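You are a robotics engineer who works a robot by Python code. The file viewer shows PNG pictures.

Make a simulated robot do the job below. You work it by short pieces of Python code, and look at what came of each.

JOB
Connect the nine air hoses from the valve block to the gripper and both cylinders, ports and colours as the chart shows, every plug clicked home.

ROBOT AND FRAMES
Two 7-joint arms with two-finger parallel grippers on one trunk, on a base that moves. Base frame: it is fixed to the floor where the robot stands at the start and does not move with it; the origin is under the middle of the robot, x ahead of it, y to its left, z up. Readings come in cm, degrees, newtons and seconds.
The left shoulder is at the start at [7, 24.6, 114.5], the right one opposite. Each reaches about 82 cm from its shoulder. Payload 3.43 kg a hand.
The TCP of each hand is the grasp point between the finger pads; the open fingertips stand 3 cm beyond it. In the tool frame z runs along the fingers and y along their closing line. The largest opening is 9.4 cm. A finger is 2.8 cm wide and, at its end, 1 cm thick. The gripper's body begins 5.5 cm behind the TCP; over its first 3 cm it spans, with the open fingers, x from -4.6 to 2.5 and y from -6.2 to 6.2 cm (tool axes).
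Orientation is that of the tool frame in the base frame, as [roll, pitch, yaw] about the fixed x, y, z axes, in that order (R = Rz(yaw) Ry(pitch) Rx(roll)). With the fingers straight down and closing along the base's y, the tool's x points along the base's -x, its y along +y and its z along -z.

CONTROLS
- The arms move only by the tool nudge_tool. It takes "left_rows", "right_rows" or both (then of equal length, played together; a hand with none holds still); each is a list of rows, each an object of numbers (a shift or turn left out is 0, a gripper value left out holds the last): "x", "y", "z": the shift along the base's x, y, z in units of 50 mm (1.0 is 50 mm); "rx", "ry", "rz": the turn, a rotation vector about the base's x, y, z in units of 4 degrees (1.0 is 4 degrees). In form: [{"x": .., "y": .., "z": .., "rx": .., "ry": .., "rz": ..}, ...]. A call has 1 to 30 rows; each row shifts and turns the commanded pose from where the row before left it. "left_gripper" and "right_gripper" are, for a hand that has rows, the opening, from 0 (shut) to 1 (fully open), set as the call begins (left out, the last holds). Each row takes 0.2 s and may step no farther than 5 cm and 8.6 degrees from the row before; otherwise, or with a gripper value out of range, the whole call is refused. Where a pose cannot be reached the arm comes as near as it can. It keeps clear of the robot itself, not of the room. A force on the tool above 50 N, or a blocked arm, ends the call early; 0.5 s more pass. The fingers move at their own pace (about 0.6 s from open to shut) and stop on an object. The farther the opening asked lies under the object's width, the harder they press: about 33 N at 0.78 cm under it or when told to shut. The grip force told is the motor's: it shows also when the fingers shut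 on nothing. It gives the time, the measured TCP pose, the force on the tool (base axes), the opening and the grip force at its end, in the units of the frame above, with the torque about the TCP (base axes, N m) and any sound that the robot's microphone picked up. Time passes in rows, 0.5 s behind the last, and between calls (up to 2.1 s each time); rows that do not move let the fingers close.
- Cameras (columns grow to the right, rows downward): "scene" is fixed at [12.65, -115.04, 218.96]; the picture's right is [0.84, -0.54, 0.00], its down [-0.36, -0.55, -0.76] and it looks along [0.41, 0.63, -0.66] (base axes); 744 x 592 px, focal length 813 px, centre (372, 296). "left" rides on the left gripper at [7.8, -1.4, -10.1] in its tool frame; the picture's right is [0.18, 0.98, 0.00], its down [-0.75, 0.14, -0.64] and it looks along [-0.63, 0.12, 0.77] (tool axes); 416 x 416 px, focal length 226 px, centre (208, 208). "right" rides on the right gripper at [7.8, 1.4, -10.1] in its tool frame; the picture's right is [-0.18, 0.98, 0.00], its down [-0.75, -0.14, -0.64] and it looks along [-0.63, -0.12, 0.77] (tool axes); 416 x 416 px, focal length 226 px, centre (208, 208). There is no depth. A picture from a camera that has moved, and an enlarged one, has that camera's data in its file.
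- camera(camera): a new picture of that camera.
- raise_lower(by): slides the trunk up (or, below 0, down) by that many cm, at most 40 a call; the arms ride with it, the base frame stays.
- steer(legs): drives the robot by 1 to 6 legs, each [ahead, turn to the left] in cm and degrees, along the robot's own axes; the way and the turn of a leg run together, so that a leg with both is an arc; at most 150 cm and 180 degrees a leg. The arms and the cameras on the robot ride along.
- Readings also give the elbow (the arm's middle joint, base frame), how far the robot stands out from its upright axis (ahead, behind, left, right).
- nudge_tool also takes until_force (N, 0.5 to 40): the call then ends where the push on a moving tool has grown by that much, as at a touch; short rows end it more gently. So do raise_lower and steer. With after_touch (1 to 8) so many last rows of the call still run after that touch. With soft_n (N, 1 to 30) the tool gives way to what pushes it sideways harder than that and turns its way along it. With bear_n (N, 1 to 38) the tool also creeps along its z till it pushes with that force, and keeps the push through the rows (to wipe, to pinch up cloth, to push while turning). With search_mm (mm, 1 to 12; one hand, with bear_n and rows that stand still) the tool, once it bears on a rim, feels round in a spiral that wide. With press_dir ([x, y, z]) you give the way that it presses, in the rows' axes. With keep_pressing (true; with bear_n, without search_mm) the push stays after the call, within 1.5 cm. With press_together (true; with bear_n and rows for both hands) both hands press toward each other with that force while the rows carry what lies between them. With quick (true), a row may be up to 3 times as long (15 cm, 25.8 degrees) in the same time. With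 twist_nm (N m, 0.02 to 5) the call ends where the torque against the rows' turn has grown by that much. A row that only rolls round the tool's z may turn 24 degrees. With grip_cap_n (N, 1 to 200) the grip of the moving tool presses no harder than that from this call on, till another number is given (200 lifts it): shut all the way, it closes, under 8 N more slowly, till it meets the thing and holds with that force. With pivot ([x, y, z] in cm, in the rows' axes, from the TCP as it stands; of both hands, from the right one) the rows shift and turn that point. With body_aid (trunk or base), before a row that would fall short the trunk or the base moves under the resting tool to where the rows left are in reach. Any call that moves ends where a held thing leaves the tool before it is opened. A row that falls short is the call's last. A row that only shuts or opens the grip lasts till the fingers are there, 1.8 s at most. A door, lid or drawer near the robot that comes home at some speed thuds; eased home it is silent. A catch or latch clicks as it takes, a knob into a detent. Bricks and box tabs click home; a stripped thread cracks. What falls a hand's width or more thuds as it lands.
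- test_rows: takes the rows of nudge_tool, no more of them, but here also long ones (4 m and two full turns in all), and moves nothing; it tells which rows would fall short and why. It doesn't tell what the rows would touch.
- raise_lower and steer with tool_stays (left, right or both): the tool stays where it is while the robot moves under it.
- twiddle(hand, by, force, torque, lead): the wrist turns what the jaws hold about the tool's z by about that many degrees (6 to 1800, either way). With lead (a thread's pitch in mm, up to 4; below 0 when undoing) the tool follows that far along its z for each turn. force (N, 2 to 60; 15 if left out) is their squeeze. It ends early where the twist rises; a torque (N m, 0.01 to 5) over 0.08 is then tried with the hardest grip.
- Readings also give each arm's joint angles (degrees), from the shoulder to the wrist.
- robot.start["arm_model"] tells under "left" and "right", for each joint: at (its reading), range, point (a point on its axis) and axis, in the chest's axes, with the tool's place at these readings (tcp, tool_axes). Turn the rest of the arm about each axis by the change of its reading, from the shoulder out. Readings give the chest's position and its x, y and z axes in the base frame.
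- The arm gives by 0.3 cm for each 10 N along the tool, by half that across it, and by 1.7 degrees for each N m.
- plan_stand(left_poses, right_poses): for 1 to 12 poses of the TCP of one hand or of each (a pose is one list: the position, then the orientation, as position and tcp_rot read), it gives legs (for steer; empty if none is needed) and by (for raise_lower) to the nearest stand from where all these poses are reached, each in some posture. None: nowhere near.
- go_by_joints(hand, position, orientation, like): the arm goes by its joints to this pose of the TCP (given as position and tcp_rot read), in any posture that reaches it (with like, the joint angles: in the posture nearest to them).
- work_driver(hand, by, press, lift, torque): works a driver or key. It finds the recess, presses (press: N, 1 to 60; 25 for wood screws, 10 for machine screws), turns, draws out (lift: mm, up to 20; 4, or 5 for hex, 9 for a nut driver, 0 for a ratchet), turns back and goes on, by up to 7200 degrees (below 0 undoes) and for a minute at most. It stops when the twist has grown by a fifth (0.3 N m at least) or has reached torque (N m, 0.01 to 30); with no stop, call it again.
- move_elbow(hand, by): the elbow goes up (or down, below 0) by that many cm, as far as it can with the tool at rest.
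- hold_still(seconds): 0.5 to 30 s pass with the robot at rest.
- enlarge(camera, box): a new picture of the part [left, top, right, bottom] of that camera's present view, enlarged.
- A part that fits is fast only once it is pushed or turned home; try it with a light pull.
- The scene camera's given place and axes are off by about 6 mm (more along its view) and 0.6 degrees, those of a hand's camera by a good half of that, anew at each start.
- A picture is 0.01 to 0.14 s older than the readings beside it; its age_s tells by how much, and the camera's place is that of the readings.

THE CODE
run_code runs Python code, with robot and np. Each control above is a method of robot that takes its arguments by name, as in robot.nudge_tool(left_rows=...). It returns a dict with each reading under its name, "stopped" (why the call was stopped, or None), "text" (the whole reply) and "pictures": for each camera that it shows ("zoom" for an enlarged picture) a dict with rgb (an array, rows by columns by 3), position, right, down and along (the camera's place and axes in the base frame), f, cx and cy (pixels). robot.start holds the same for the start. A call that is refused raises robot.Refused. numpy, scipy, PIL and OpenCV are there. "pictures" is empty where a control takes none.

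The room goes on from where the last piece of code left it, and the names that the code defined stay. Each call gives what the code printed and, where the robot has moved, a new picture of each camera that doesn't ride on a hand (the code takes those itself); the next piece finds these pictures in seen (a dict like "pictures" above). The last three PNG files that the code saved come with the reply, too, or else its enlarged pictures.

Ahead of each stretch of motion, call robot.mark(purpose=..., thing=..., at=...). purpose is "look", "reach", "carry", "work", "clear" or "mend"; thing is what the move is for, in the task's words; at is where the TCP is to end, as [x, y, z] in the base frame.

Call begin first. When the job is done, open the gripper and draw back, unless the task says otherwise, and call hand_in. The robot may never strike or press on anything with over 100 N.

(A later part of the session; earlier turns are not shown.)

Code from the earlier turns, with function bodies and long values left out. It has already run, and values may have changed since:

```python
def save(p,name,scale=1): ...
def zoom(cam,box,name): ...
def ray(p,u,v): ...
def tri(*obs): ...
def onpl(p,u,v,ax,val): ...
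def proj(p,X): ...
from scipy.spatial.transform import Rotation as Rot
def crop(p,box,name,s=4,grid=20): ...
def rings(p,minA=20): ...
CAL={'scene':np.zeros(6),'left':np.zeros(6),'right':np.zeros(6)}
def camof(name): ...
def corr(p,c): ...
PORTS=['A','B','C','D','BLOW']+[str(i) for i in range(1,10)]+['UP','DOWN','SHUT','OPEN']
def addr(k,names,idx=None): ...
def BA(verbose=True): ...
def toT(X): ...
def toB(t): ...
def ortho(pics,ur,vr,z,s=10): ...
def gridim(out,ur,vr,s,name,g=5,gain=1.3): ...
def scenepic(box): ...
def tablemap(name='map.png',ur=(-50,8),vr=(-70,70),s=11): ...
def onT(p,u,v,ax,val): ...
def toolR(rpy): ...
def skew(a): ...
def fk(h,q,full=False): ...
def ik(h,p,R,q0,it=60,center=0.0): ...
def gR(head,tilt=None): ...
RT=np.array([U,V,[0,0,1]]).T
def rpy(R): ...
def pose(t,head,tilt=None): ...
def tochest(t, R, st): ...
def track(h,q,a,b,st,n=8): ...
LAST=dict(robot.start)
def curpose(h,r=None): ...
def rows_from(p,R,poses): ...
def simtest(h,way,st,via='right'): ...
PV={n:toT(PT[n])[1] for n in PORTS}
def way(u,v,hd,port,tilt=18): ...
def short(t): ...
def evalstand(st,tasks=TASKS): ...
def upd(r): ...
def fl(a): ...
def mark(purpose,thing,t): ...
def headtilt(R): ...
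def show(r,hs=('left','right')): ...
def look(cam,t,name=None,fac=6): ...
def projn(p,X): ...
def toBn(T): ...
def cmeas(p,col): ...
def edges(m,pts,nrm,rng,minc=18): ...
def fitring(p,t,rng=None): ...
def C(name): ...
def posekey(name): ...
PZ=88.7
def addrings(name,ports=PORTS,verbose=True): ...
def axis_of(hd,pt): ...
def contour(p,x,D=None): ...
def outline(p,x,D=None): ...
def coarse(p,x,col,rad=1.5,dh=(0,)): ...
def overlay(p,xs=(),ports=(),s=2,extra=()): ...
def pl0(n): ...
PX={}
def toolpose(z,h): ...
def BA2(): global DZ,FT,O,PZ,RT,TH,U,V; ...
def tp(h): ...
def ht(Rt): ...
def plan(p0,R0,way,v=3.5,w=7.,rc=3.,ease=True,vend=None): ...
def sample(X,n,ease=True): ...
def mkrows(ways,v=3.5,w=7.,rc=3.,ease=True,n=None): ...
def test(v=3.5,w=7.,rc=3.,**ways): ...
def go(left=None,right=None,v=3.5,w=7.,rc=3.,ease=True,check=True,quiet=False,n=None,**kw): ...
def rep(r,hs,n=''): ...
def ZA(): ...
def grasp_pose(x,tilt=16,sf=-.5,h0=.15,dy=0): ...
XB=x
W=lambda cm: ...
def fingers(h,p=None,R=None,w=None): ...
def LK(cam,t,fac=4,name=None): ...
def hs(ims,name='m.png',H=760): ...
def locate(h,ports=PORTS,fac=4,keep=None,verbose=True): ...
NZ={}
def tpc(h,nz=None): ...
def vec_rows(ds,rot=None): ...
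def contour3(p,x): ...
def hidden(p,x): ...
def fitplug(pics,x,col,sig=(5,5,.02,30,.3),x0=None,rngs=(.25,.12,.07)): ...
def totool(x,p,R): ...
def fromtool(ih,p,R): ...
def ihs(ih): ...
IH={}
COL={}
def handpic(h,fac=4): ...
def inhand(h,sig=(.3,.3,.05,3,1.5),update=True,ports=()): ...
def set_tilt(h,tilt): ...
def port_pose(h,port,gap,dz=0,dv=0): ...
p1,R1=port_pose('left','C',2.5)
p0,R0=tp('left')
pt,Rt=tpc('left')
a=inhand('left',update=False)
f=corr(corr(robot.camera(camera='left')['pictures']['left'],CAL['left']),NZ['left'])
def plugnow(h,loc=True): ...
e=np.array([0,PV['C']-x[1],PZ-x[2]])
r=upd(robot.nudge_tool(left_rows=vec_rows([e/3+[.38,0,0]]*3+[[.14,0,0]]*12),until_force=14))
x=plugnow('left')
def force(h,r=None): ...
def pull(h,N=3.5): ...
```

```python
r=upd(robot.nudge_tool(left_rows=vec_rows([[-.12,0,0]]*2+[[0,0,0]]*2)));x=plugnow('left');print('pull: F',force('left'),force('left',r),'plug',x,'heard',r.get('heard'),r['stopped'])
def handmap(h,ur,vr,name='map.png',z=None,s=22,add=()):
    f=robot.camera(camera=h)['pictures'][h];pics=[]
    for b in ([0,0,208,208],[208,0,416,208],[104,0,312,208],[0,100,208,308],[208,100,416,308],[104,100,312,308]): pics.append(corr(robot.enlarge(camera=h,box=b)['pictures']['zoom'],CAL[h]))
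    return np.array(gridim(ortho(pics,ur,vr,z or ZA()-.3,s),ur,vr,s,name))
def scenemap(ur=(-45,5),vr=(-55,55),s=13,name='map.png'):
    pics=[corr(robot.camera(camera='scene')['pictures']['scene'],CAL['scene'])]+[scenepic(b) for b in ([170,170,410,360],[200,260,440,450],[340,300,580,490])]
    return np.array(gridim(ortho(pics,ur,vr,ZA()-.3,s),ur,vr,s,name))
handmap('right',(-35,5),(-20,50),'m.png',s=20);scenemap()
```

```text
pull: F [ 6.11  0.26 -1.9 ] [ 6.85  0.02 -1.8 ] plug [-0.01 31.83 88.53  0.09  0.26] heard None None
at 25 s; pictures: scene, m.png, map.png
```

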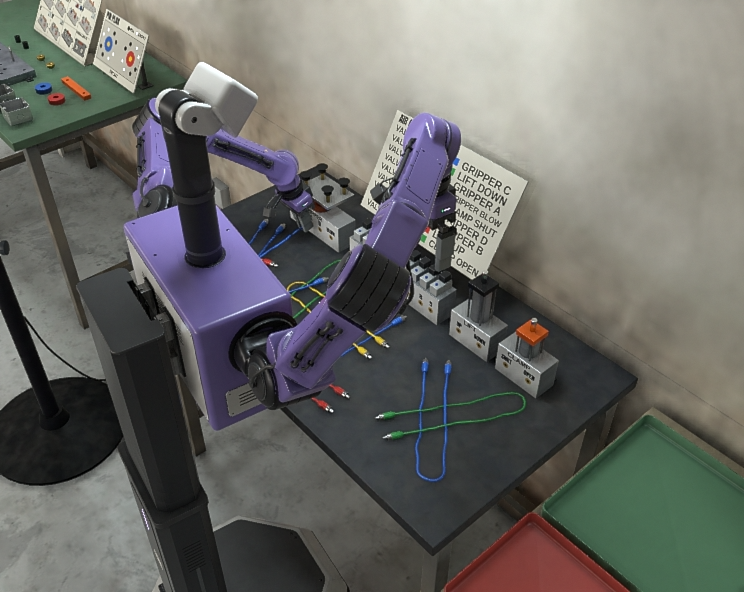

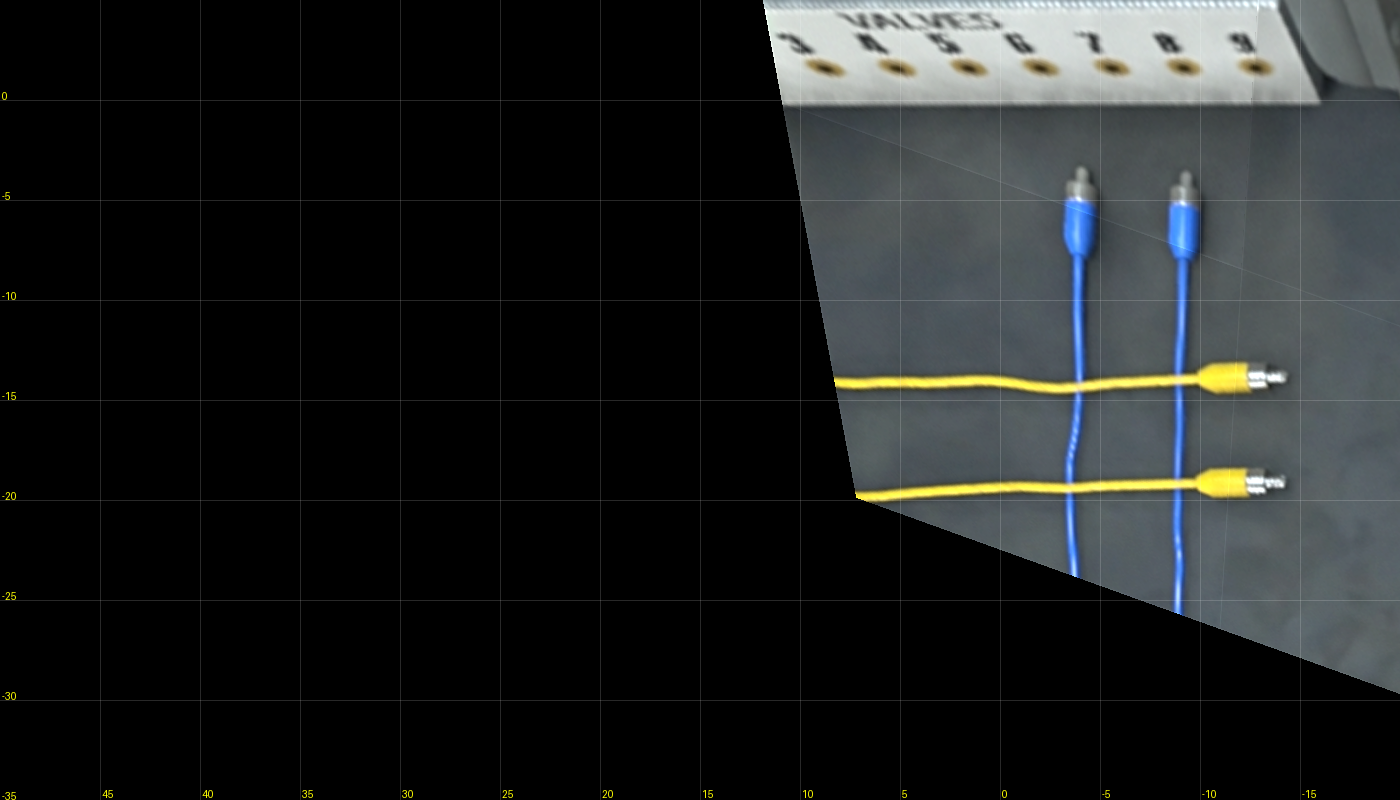

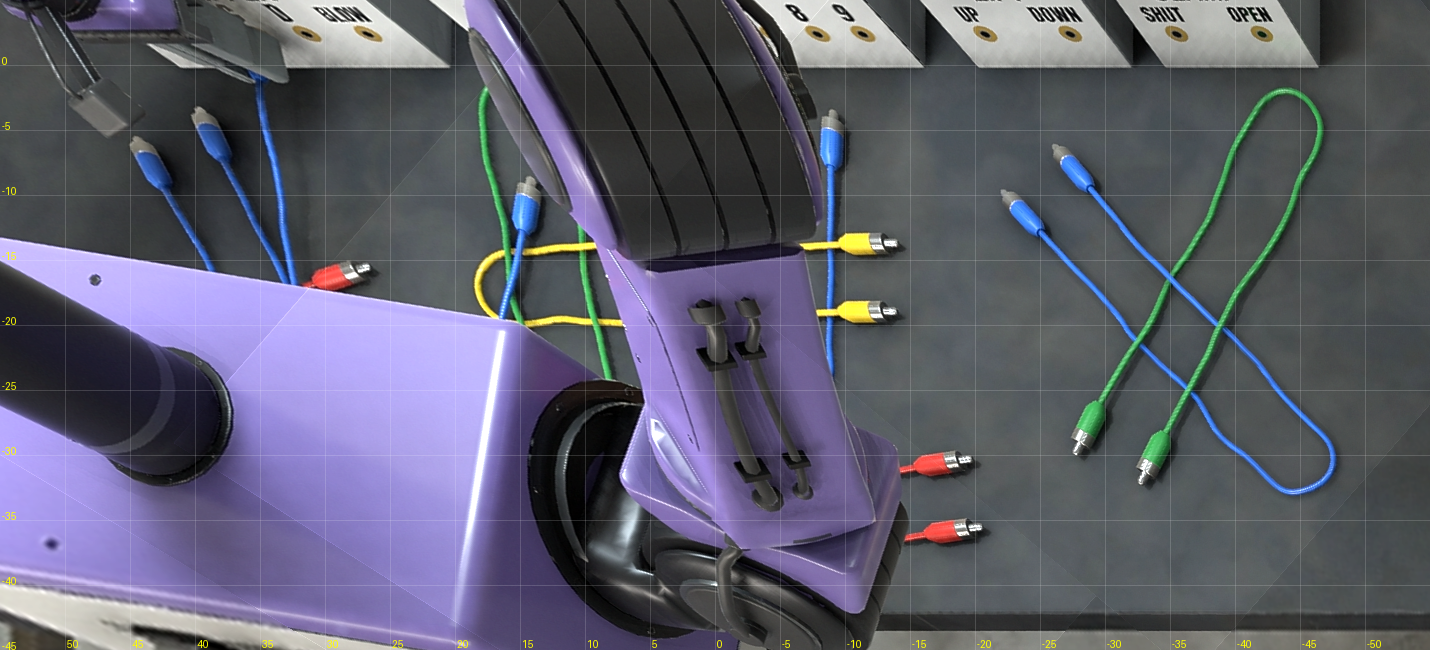

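```python
def release(h,way,thing,width=2.4,other=None,v=3.5,w=7.,rc=2.5,**kw):
    p0,R0=tp(h);F=force(h);un=np.array([max(0,F[0])/25,0,0]);mark('clear',thing,way[-1][0])
    first=(p0-R0[:,2]*2.6,R0);ways={h:[first]+way};o='right' if h=='left' else 'left'
    if other: ways[o]=other
    rows=mkrows(ways,v,w,rc);rows[h+'_rows']=vec_rows([un,[0,0,0]])+rows[h+'_rows']
    if other: rows[o+'_rows']=vec_rows([[0,0,0]]*2)+rows[o+'_rows']
    n=len(rows[h+'_rows']);assert n<=30,n
    t=robot.test_rows(**rows)['text']
    if 'fall short' in t: raise RuntimeError(t)
    r=upd(robot.nudge_tool(**rows,**{h+'_gripper':W(width)},**kw));rep(r,ways,n);return r
def findplug(cam,x,col,rad=1.2,dh=(-10,0,10),fac=4,nz=None,sig=None,extra=()):
    x=np.array(x,float);p=LK(cam,x[:3]-1.3*axis_of(*x[3:]),fac)
    if nz is not None: p=corr(p,nz)
    if cam!='scene': p['occ']=(*(tpc(cam,nz) if nz is not None else tp(cam)),LAST[cam+'_gripper_width'])
    y=coarse(p,x,col,rad,dh);y,i=fitplug([p]+list(extra),y,col,sig=sig or (5,5,.03,30,.5));print(cam,'plug',y,i['n'],'/',i['of']);return y,p
xb,ps=findplug('scene',XB,'blue',fac=6)
release('left',[(np.array([-10,24,96.5]),gR(-4,14))],'blue hose plug in gripper port C')
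locate('left');xb,p=findplug('left',xb,'blue',nz=NZ['left'],sig=(5,5,.3,30,10),extra=[ps])
hs([overlay(p,[xb]),overlay(ps,[xb])]);handmap('left',(-25,3),(5,45),s=30)
```

```text
scene plug [-9.88 13.97 85.94 -5.66 -4.53] 52 / 56
left 8 T [-10.33  24.04  96.5 ] [-4.19 13.64  0.09] F [ 0.27  0.46 -0.3 ] w 2.39 g 0.0 q [147 100  20 120 -87 -84  57]
   stopped: None {"left joints allow a turn about the tool's z of": [230.0, -110.0]}
locate left ['A', 'B', 'BLOW', '1', '2', '3', '4'] [ 0.06  0.1   0.09 -0.1   0.02 -0.09] cost 0.9
left plug [-9.86 13.99 85.93 -5.99 -3.68] 108 / 112
at 27 s; pictures: scene, m.png, map.png
```

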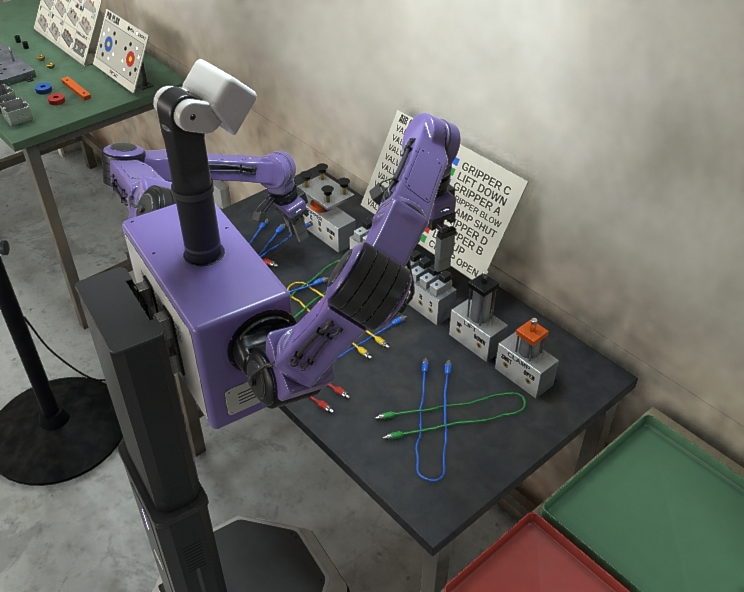

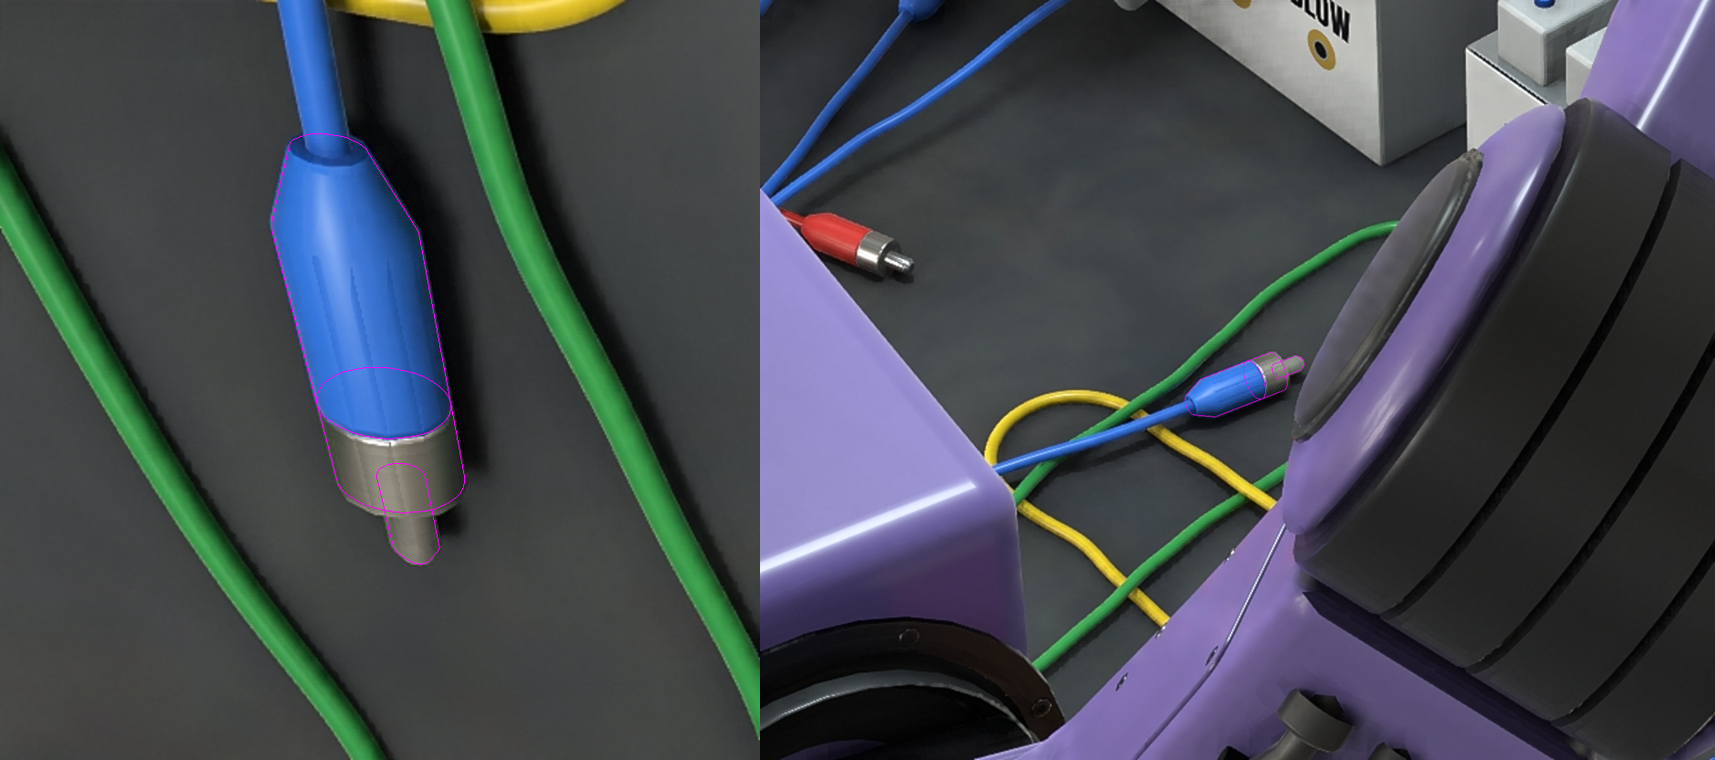

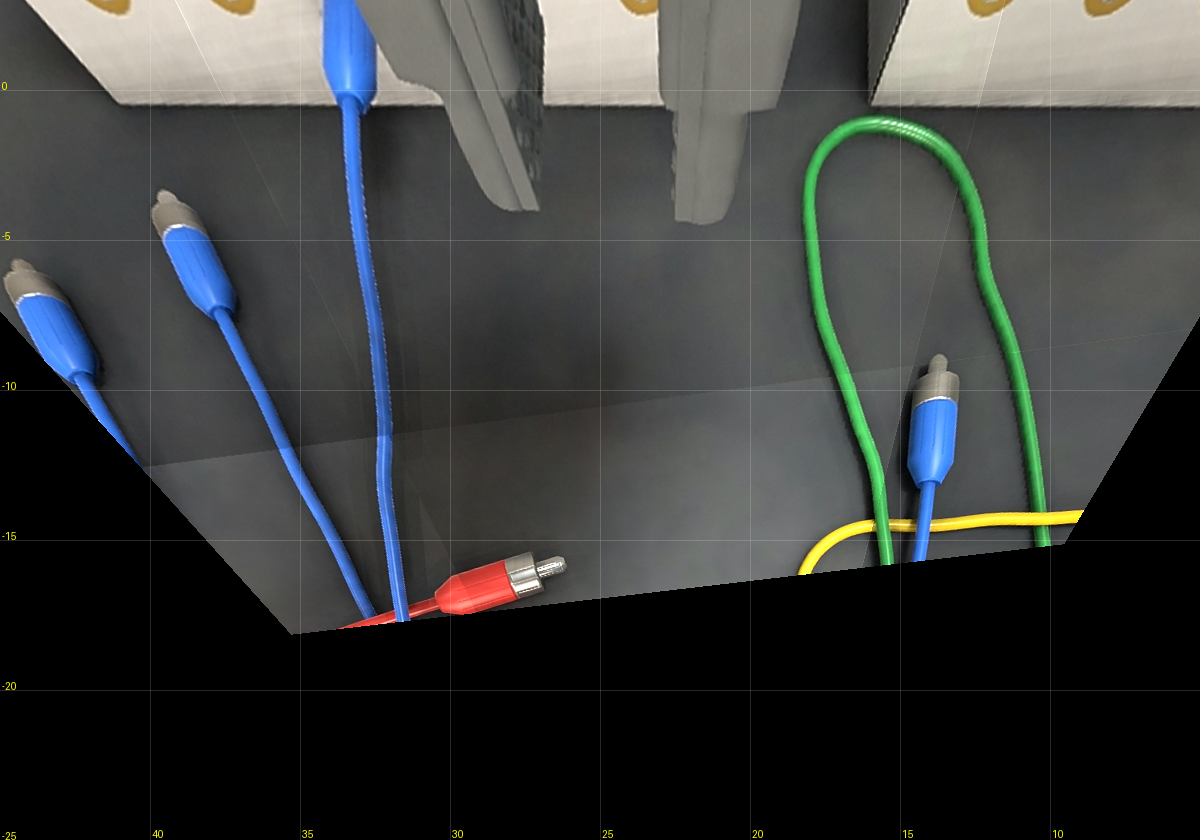

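```python
def relmove(h,g,R,n_fast,slow=(),until=None,**kw):
    """move from the ring-corrected pose to (g,R) in n rows, then the slow rows"""
    p0,R0=tpc(h);rot=np.degrees(Rot.from_matrix(R@R0.T).as_rotvec());d=g-p0;k=max(1,n_fast//2)
    ds=[np.array([d[0]/k*(i<k),d[1]/k*(i<k),d[2]/n_fast]) for i in range(n_fast)]+list(slow)
    if until: kw['until_force']=until
    r=upd(robot.nudge_tool(**{h+'_rows':vec_rows(ds,[rot/k]*k)},**kw));rep(r,[h]);return r
def descend(h,x,col,tilt=16,h0=.15,dy=0,sf=-.5,sig=None,extra=(),loc=True):
    if loc: locate(h)
    else: NZ[h]=np.zeros(6)
    x,p=findplug(h,x,col,rad=.8,dh=(-4,0,4),nz=NZ[h],sig=sig,extra=extra);g,R=grasp_pose(x,tilt,sf,h0,dy)
    p0,R0=tpc(h);assert np.linalg.norm((g-p0)[:2])<1.2,(g,p0)
    n=int(np.ceil((p0[2]-g[2]-.45)/.5));r=relmove(h,g+[0,0,.45],R,n,[[0,0,-.15]]*3,until=3)
    return x,r
def measure_open(h,x,col,sig=(5,5,1,30,1),extra=(),loc=True):
    if loc: locate(h,verbose=False)
    else: NZ[h]=np.zeros(6)
    x,p=findplug(h,x,col,rad=.5,dh=(0,),nz=NZ[h],sig=sig,fac=3.5,extra=extra);IH[h]=totool(x,*tpc(h));COL[h]=col;print('open',ihs(IH[h]))
    return x,overlay(p,[x],extra=fingers(h,*tpc(h)))
g,R=grasp_pose(xb,4,h0=.42,dy=-.3);mark('reach','blue hose plug',g)
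go(left=[(g+[0,0,2.8],R)])
xb,r=descend('left',xb,'blue',tilt=4,h0=.42,dy=-.3,sig=(5,5,.05,30,.7))
xb2,a=measure_open('left',xb,'blue',sig=(5,5,.3,30,.7))
hs([a,overlay(LK('scene',xb[:3],6),[xb2],extra=fingers('left',*tpc('left')))])
```

```text
left 5 T [-11.85  13.83  91.1 ] [-5.91  4.02  0.04] F [0.31 0.66 0.6 ] w 2.39 g 0.0 q [125  58  23 117 -78 -56  69]
   stopped: None {"left joints allow a turn about the tool's z of": [240.0, -230.0]}
locate left ['B', '6'] [ 0.08  0.1   0.02 -0.08  0.13 -0.09] cost 0.9
left plug [-9.89 13.95 85.96 -5.72 -3.61] 56 / 56
left  T [-11.94  13.62  88.54] [-5.89  4.   -0.09] F [0.26 0.36 0.9 ] w 2.39 g 0.1 q [119  56  24 114 -82 -51  70]
   stopped: None {"left joints allow a turn about the tool's z of": [240.0, -230.0]}
left plug [-9.86 13.77 85.95 -5.98 -3.79] 56 / 56
open c=[-1.87  0.37  2.73] lat=-0.1 tilt=7.8
at 31 s; pictures: scene, m.png
```

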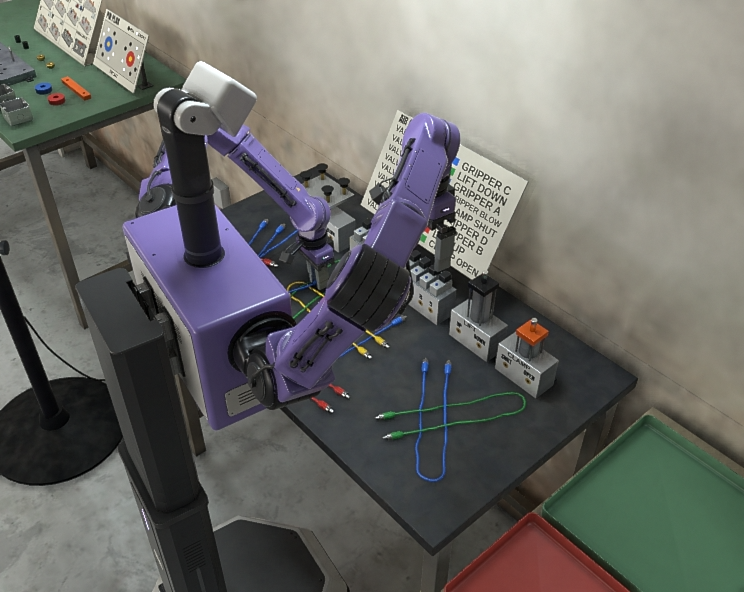

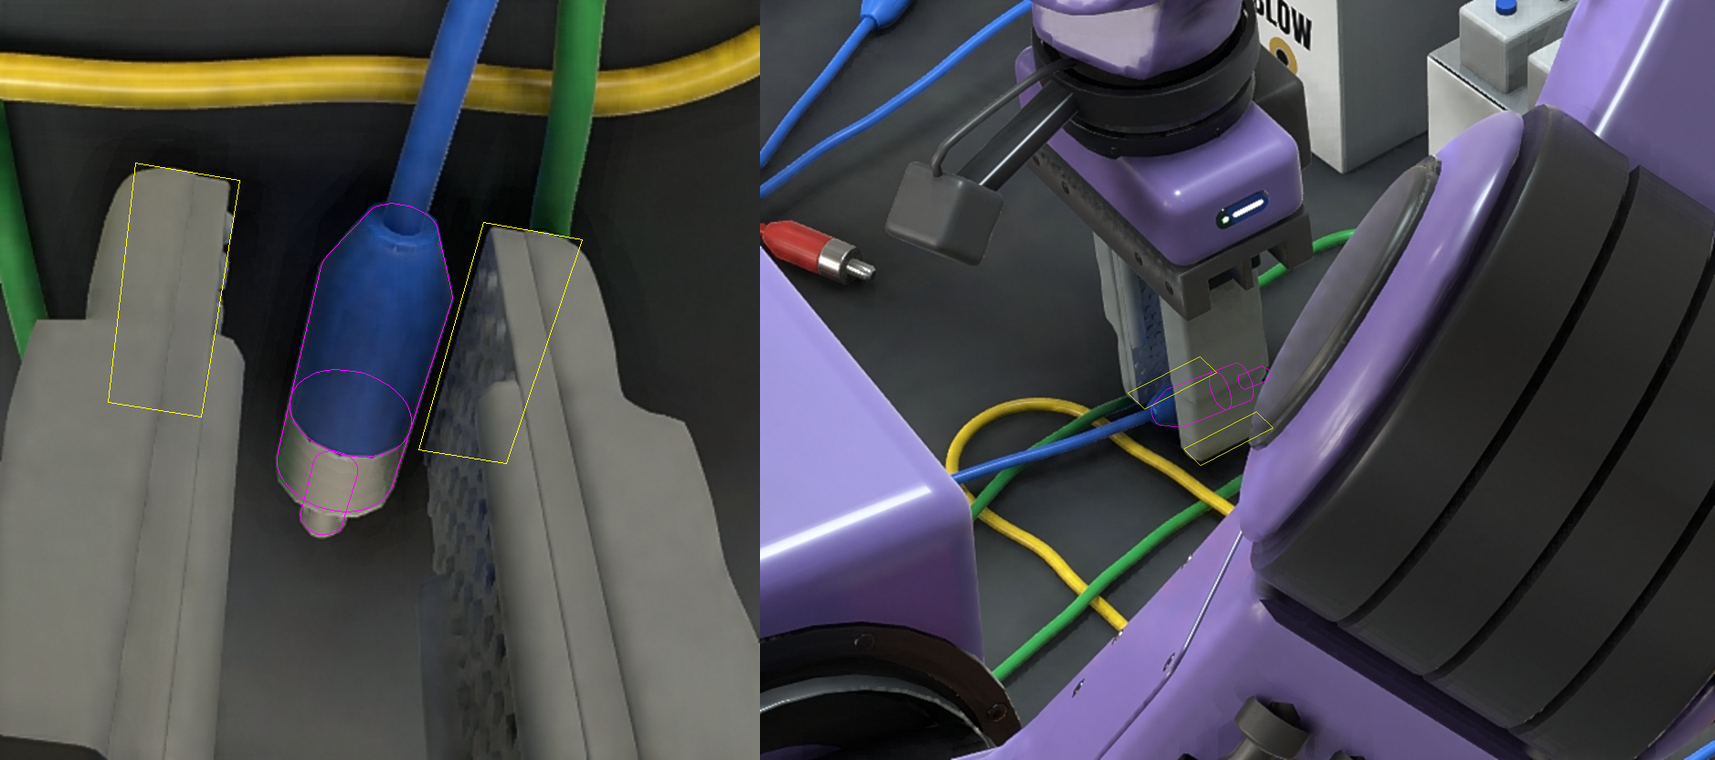

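```python
def close(h,d=(0,0,0),flat=True):
    p0,R0=tp(h);c,a=IH[h];c=c-R0.T@np.array(d,float);m=c-1.6*a;m[1]=0
    if flat: a=R0.T@axis_of(ht(R0)[0],0)
    a=np.array([a[0],0,a[2]]);a/=np.linalg.norm(a);IH[h]=(m+1.6*a,a)
    r=upd(robot.nudge_tool(**{h+'_rows':vec_rows([d,[0,0,0],[0,0,0]]),h+'_gripper':0}));print('closed w',LAST[h+'_gripper_width'],'g',LAST[h+'_grasp_force'],'F',force(h),r['stopped'],'expect',ihs(IH[h]))
    return inhand(h,update=False)
a=close('left',[0,0,-.12],flat=False)
x=fromtool(IH['left'],*tp('left'));hs([a,overlay(LK('scene',xb[:3],6),[x])])
```

```text
closed w 1.2 g 33.1 F [1.64 0.15 2.4 ] None expect c=[-1.88  0.    2.61] lat=0.0 tilt=7.8
in hand c=[-1.85 -0.03  2.63] lat=-0.1 tilt=8.4 moved [-0.02 -0.02 -0.02 -0.09 -0.6 ] {'n': 11, 'of': 11, 'sd': array([0.05, 0.05, 0.04, 0.94, 1.37])}
at 31 s; pictures: scene, m.png
```

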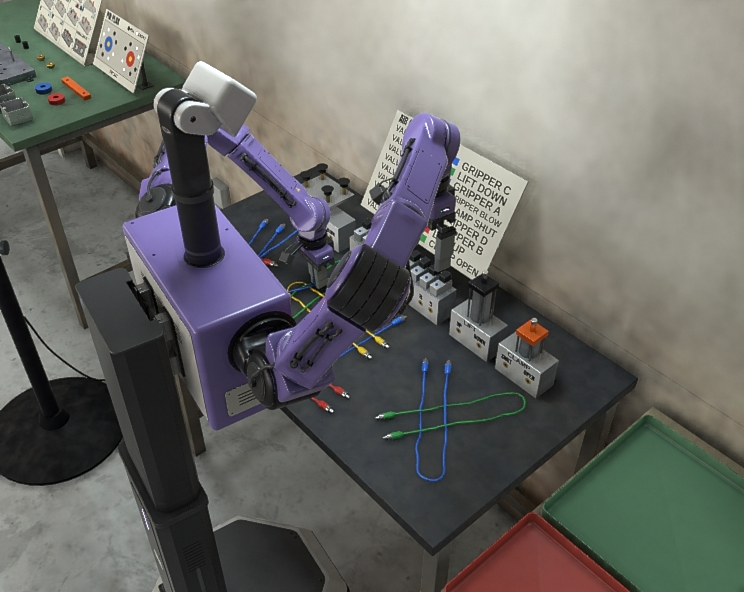

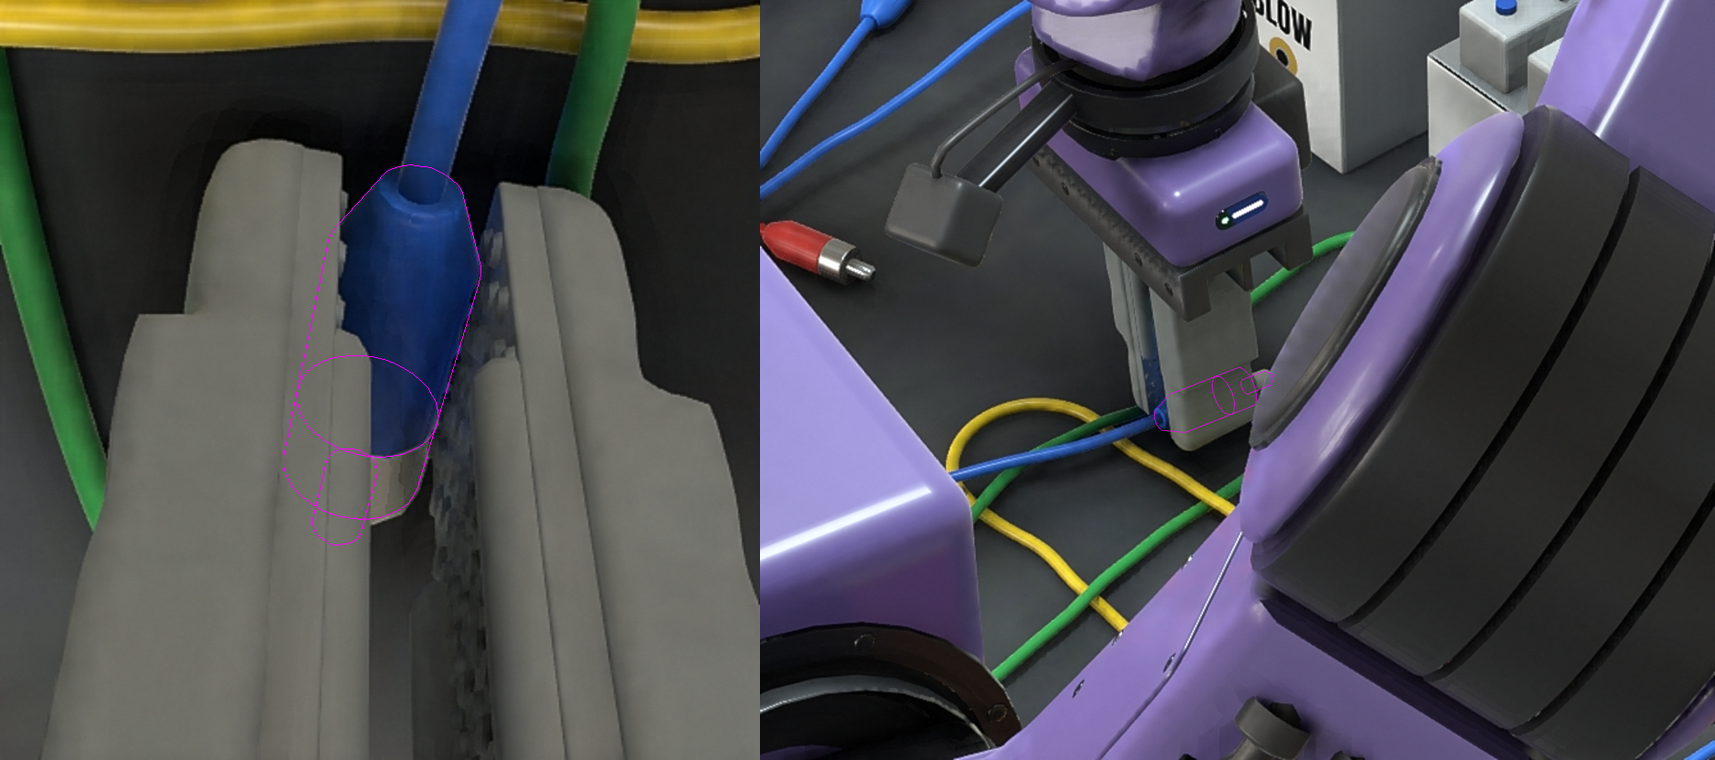

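```python
def carry(h,port,via,thing,gap=2.3,lift=2.5,v=2.8,w=7.,rc=2.5,other=None,pre=(-1.5,0,.3)):
    p0,R0=tp(h);p1,R1=port_pose(h,port,gap);mark('carry',thing,p1);tl=ht(R1)[1]
    way=[(p0+[0,0,lift],R0)]+[(np.array(w_[:3],float),gR(w_[3],tl)) for w_ in via]+[(p1+pre,R1),(p1,R1)]
    o='right' if h=='left' else 'left';kw={h:way}
    if other: kw[o]=other
    return go(**kw,v=v,w=w,rc=rc)
def precheck(h,port,cams=('scene',),update=True,sig=(.3,.3,.05,1,.7)):
    a=inhand(h,sig=sig,update=False)
    if update:
        p,x,p0,R0=handpic(h);y,i=fitplug([p],x,COL[h],sig=sig,rngs=(.15,.08,.05));ih=totool(y,p0,R0);c=IH[h][0];IH[h]=(np.array([ih[0][0],ih[0][1],ih[0][2]]),IH[h][1])
    locate(h);x=fromtool(IH[h],*tpc(h));print('plug',x,'port',port,np.array([PV[port],PZ]))
    f=corr(corr(robot.camera(camera=h)['pictures'][h],CAL[h]),NZ[h])
    hs([a,overlay(f,[x],[n for n in PORTS if abs(PV[n]-PV[port])<12])]+[overlay(LK(c,x[:3],6),[x],[port])[:, (300 if c=='scene' else 0):(1200 if c=='scene' else None)] for c in cams],H=640)
    return x
carry('left','1',[],'blue hose plug to valve 1')
x=precheck('left','1',cams=())
```

```text
left 6 T [-4.56 13.68 90.99] [-0.16  7.57 -0.32] F [-0.19  0.74 -0.2 ] w 1.2 g 33.0 q [117  51  30 102 -73 -52  67]
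   stopped: None {"left joints allow a turn about the tool's z of": [240.0, -210.0]}
in hand c=[-1.89 -0.06  2.66] lat=-0.9 tilt=8.1 moved [ 0.02 -0.06 -0.04 -0.93 -0.29] {'n': 12, 'of': 12, 'sd': array([0.04, 0.03, 0.04, 0.55, 0.68])}
locate left ['D', 'BLOW', '2', '3', '4', '5'] [ 0.02 -0.03  0.13  0.03 -0.02  0.04] cost 0.7
plug [-2.27 13.64 88.48 -0.2  -0.25] port 1 [13.6  88.62]
at 33 s; pictures: scene, m.png
```

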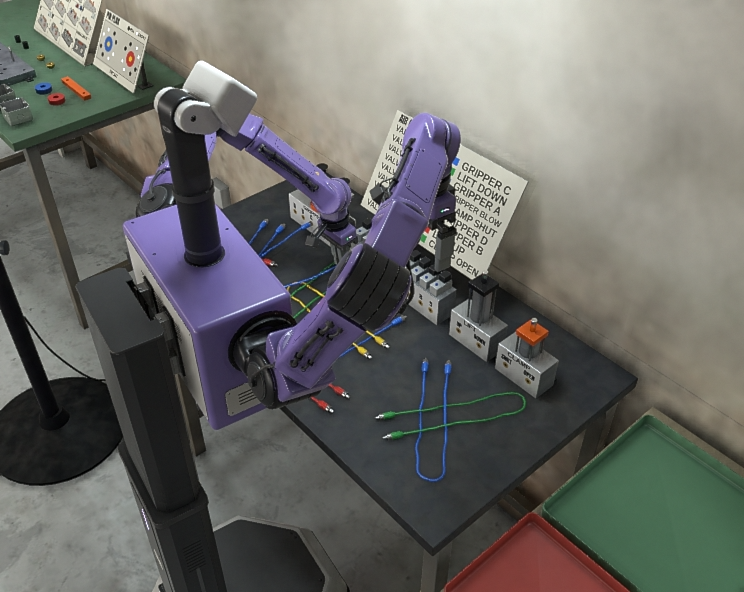

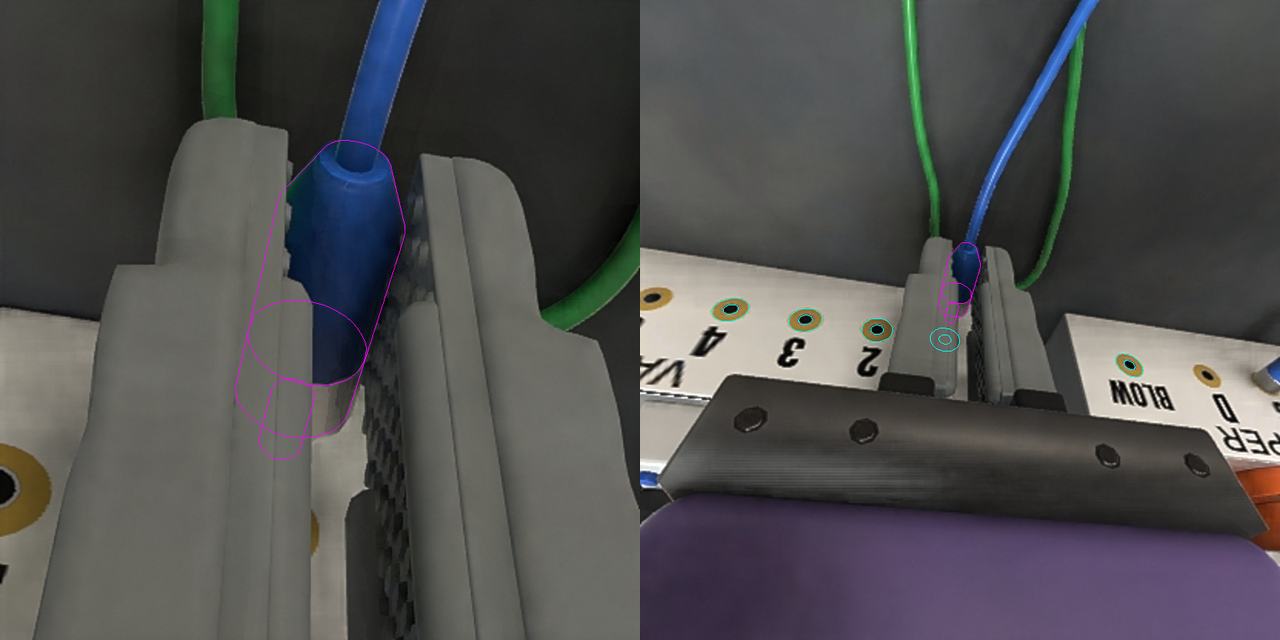

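```python
BIAS={'left':np.array([0,-.04]),'right':np.array([0,-.04])};DONE={}
def insert(h,port,x,thing,over=.42,uf=14):
    mark('work',thing,port_pose(h,port,0)[0]);tip=x[:3]+axis_of(*x[3:])*.5
    e=np.array([0,PV[port]+BIAS[h][0]-tip[1],PZ+BIAS[h][1]-tip[2]]);d1=max(0,-1.25-x[0]);rest=over-(x[0]+d1);n=int(np.ceil(rest/.17))
    r=upd(robot.nudge_tool(**{h+'_rows':vec_rows([e/2+[d1/3,0,0]]*2+[[d1/3,0,0]]+[[rest/n,0,0]]*n)},until_force=uf))
    y=plugnow(h);F=force(h);print('insert',port,'heard',r.get('heard'),'F',F,'plug',y,'err',np.array([y[1]-PV[port],y[2]-PZ]),r['stopped'])
    return r,y,F
def pull(h,N=4.):
    F=force(h);d=(F[0]-N)/25.-.22
    r=upd(robot.nudge_tool(**{h+'_rows':vec_rows([[d/3,0,0]]*3+[[0,0,0]]*2)}));x=plugnow(h);print('pull: F',force(h,r),'plug',x,'heard',r.get('heard'),r['stopped']);return force(h,r),x
def seat(h,port,x,thing):
    r,y,F=insert(h,port,x,thing)
    if r.get('heard') and y[0]>-.2:
        F,y2=pull(h)
        if F[0]>2 and y2[0]>-.25: DONE[port]=COL[h];print('HOLDS',DONE);return True
    print('NOT CONFIRMED');return False
DONE['C']='blue'
ok=seat('left','1',x,'blue hose plug into valve 1')
hs([inhand('left',update=False)])
```

```text
insert 1 heard snap F [-5.12 -1.02  2.6 ] plug [-0.14 13.57 88.58 -0.1  -0.86] err [-0.03 -0.04] stopped in row 13 (left hand): the force on the tool changed by as much as was asked; the commanded pose now lies on the row's line, as far along as the tool got
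pull: F [ 5.74 -1.42 -0.36] plug [-0.15 13.57 88.57 -0.16  0.07] heard None None
HOLDS {'C': 'blue', '1': 'blue'}
in hand c=[-1.93  0.    2.64] lat=0.4 tilt=7.4 moved [0.03 0.05 0.03 0.37 0.4 ] {'n': 12, 'of': 12, 'sd': array([0.06, 0.04, 0.04, 0.87, 1.39])}
at 38 s; pictures: scene, m.png
```

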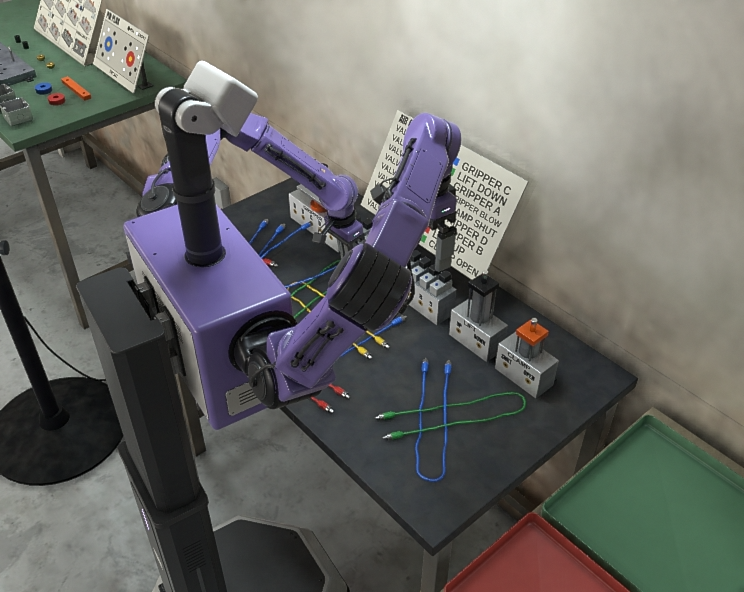

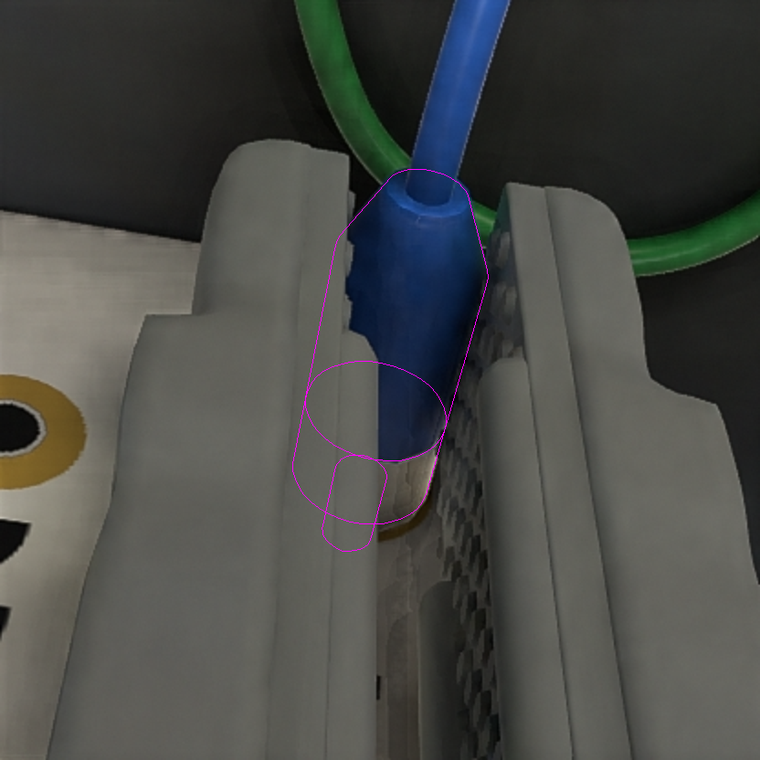

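```python
def P0(n): x,col=pl0(n);x=PX[n].copy();x[2]=ZA();x[4]=0;return x,col
xy,col=P0('Yu');xy,pr=findplug('right',xy,col,fac=6);xy,ps=findplug('scene',xy,col,fac=6,extra=[pr],sig=(5,5,.3,30,10))
g,R=grasp_pose(xy);print(test(left=[(np.array([-10,8,97.]),gR(-25,14)),(g+[0,0,3],R),(g,R)]))
release('left',[(np.array([-11,6,98.]),gR(-25,14))],'blue hose plug in valve 1')
a=handmap('left',(-25,3),(-20,35),s=24);hs([LK('left',[-1,13.6,PZ],5)['rgb'],robot.camera(camera='left')['pictures']['left']['rgb']])
```

```text
right plug [-13.98 -13.49  85.93 -88.19  -0.85] 55 / 56
scene plug [-14.02 -13.5   86.   -88.19  -1.77] 94 / 110
(16, 'every row is in reach')
left 8 T [-11.24   6.1   97.98] [-24.78  13.76   0.32] F [-0.13 -0.18  0.  ] w 2.38 g 0.0 q [129  55  31 125 -82 -57  64]
   stopped: None {"left joints allow a turn about the tool's z of": [230.0, -110.0]}
at 40 s; pictures: scene, map.png, m.png
```

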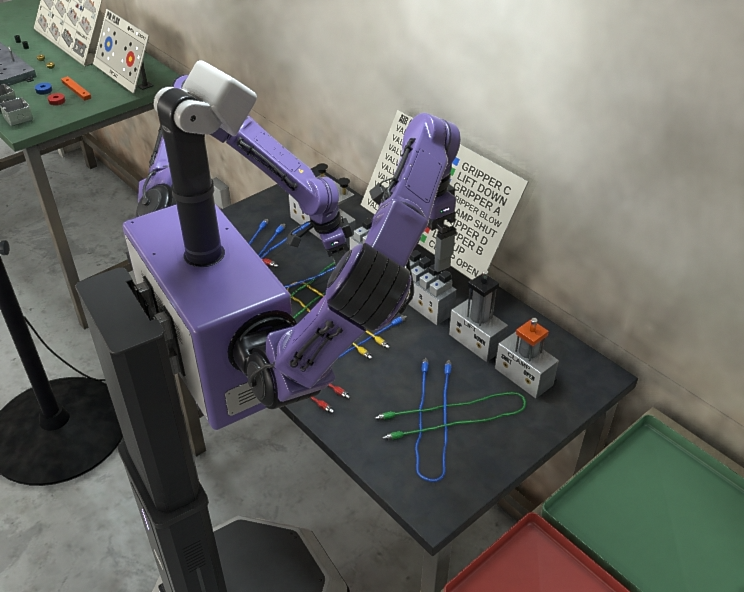

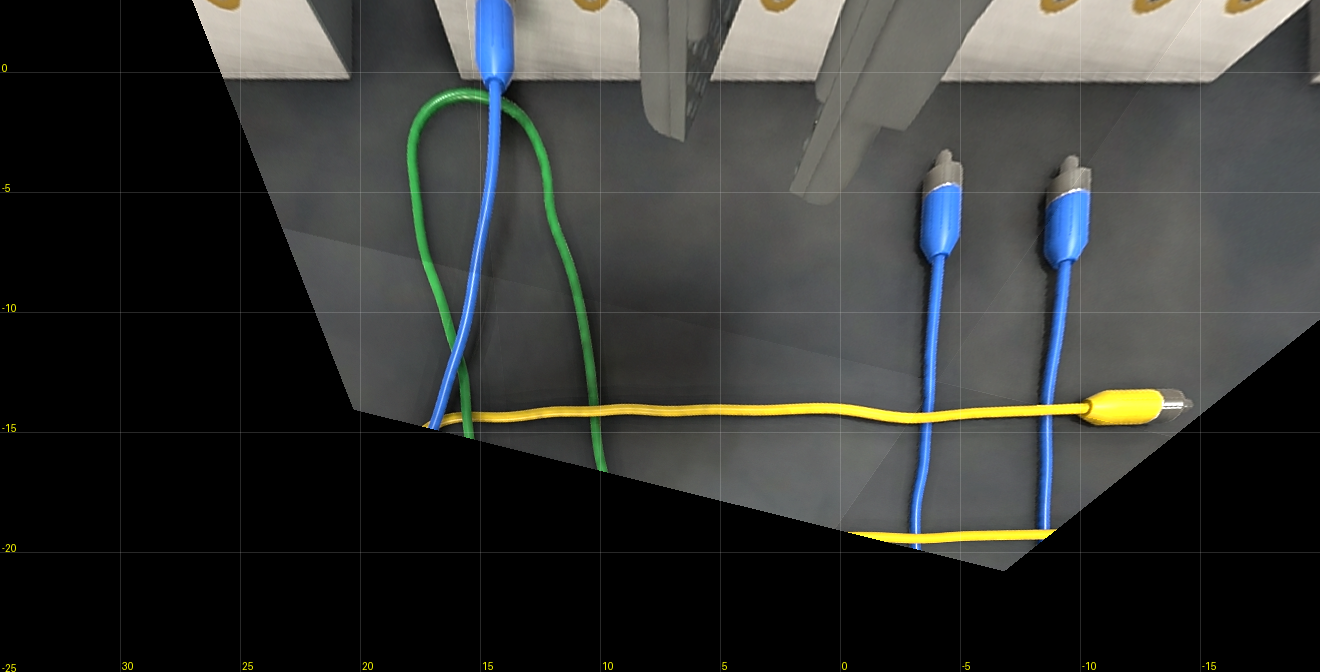

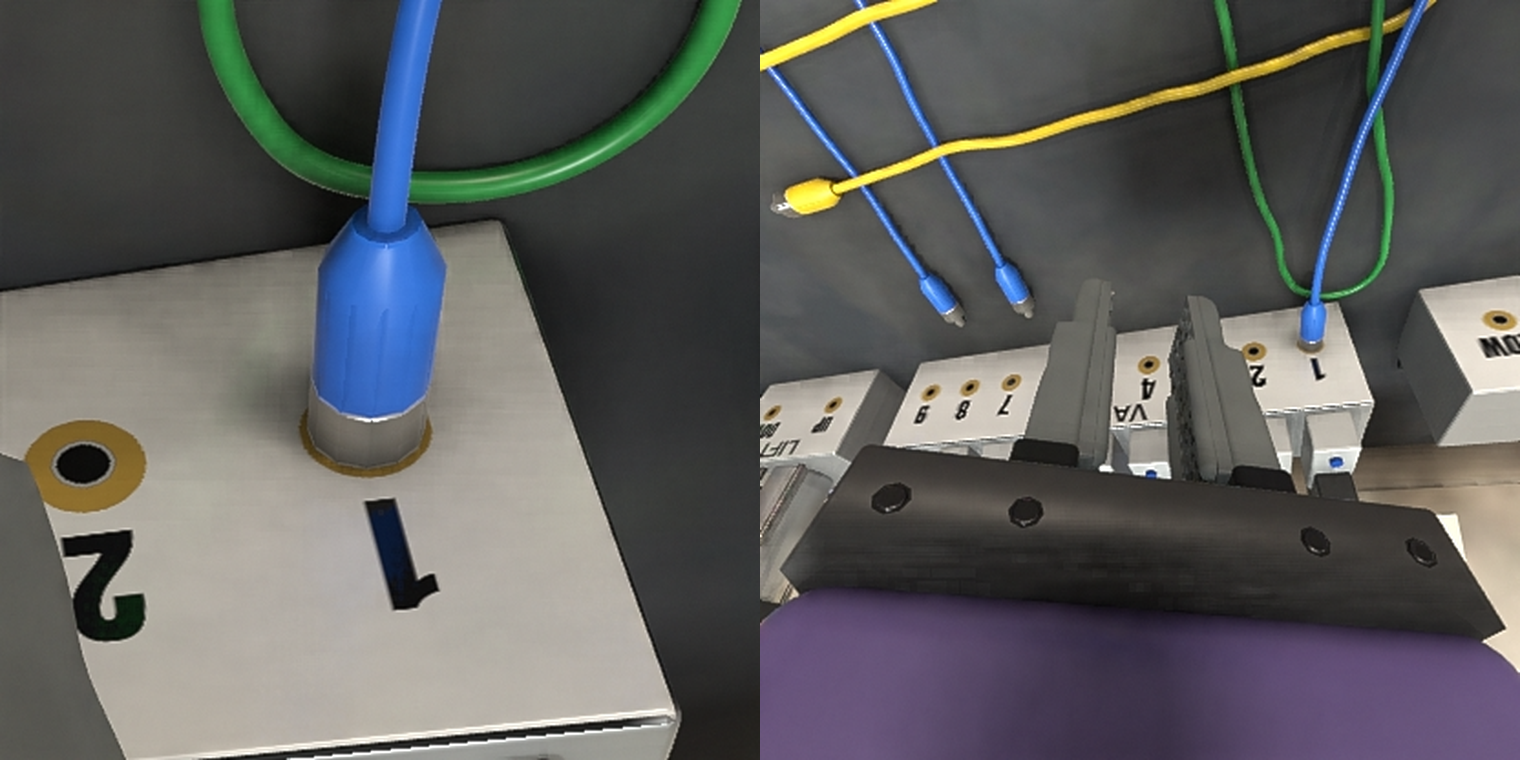

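```python
def descend(h,x,col,tilt=16,h0=.14,dy=0,sf=-.5,sig=(5,5,.1,30,.7),extra=(),loc=False,zrel=True):
    if loc: locate(h)
    else: NZ[h]=np.zeros(6)
    x=np.array(x,float);x,p=findplug(h,x,col,rad=.8,dh=(-4,0,4),nz=NZ[h],sig=sig,extra=extra);g,R=grasp_pose(x,tilt,sf,h0,dy)
    if zrel:
        a=axis_of(*x[3:]);dz=min(x[2],x[2]-2.6*a[2])-ZA();assert abs(dz)<.35,dz;g[2]+=dz
    p0,R0=tpc(h);assert np.linalg.norm((g-p0)[:2])<1.2,(g,p0)
    n=int(np.ceil((p0[2]-g[2]-.4)/.5));r=relmove(h,g+[0,0,.4],R,n,[[0,0,-.2]]*2,until=3)
    return x,r
def approach(h,x,col,thing,via=(),tilt=16,h0=.14,dy=0,sf=-.5,up=2.6,other=None,side=('scene',),v=3.5,w=7.5,**kw):
    g,R=grasp_pose(x,tilt,sf,h0,dy);mark('reach',thing,g);ways={h:list(via)+[(g+[0,0,up+1.5],R),(g+[0,0,up],R)]}
    if other: ways['right' if h=='left' else 'left']=other
    go(**ways,v=v,w=w);x,r=descend(h,x,col,tilt,h0,dy,sf,**kw)
    x2,a=measure_open(h,x,col,sig=(5,5,.3,30,.7),loc=False)
    hs([a]+[overlay(LK(c,x[:3],6),[x2]) for c in side],H=640);return x2
x=approach('left',xy,'yellow','yellow hose plug')
```

```text
left 11 T [-13.99 -11.01  90.97] [-88.07  15.79  -0.05] F [-0.07  0.21 -1.  ] w 2.38 g 0.1 q [102  31  51 108 -75 -46   5]
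   stopped: None {"left joints allow a turn about the tool's z of": [180.0, -280.0]}
left plug [-13.9  -13.22  85.99 -88.19  -0.75] 56 / 56
left  T [-14.14 -10.73  88.5 ] [-88.12  15.8   -0.01] F [-0.53  0.49 -0.4 ] w 2.38 g 0.0 q [ 99  29  49 106 -78 -43   5]
   stopped: None {"left joints allow a turn about the tool's z of": [180.0, -280.0]}
left plug [-13.99 -13.39  85.99 -88.19   0.09] 55 / 56
open c=[-1.87  0.06  3.14] lat=-0.1 tilt=15.7
at 45 s; pictures: scene, m.png
```

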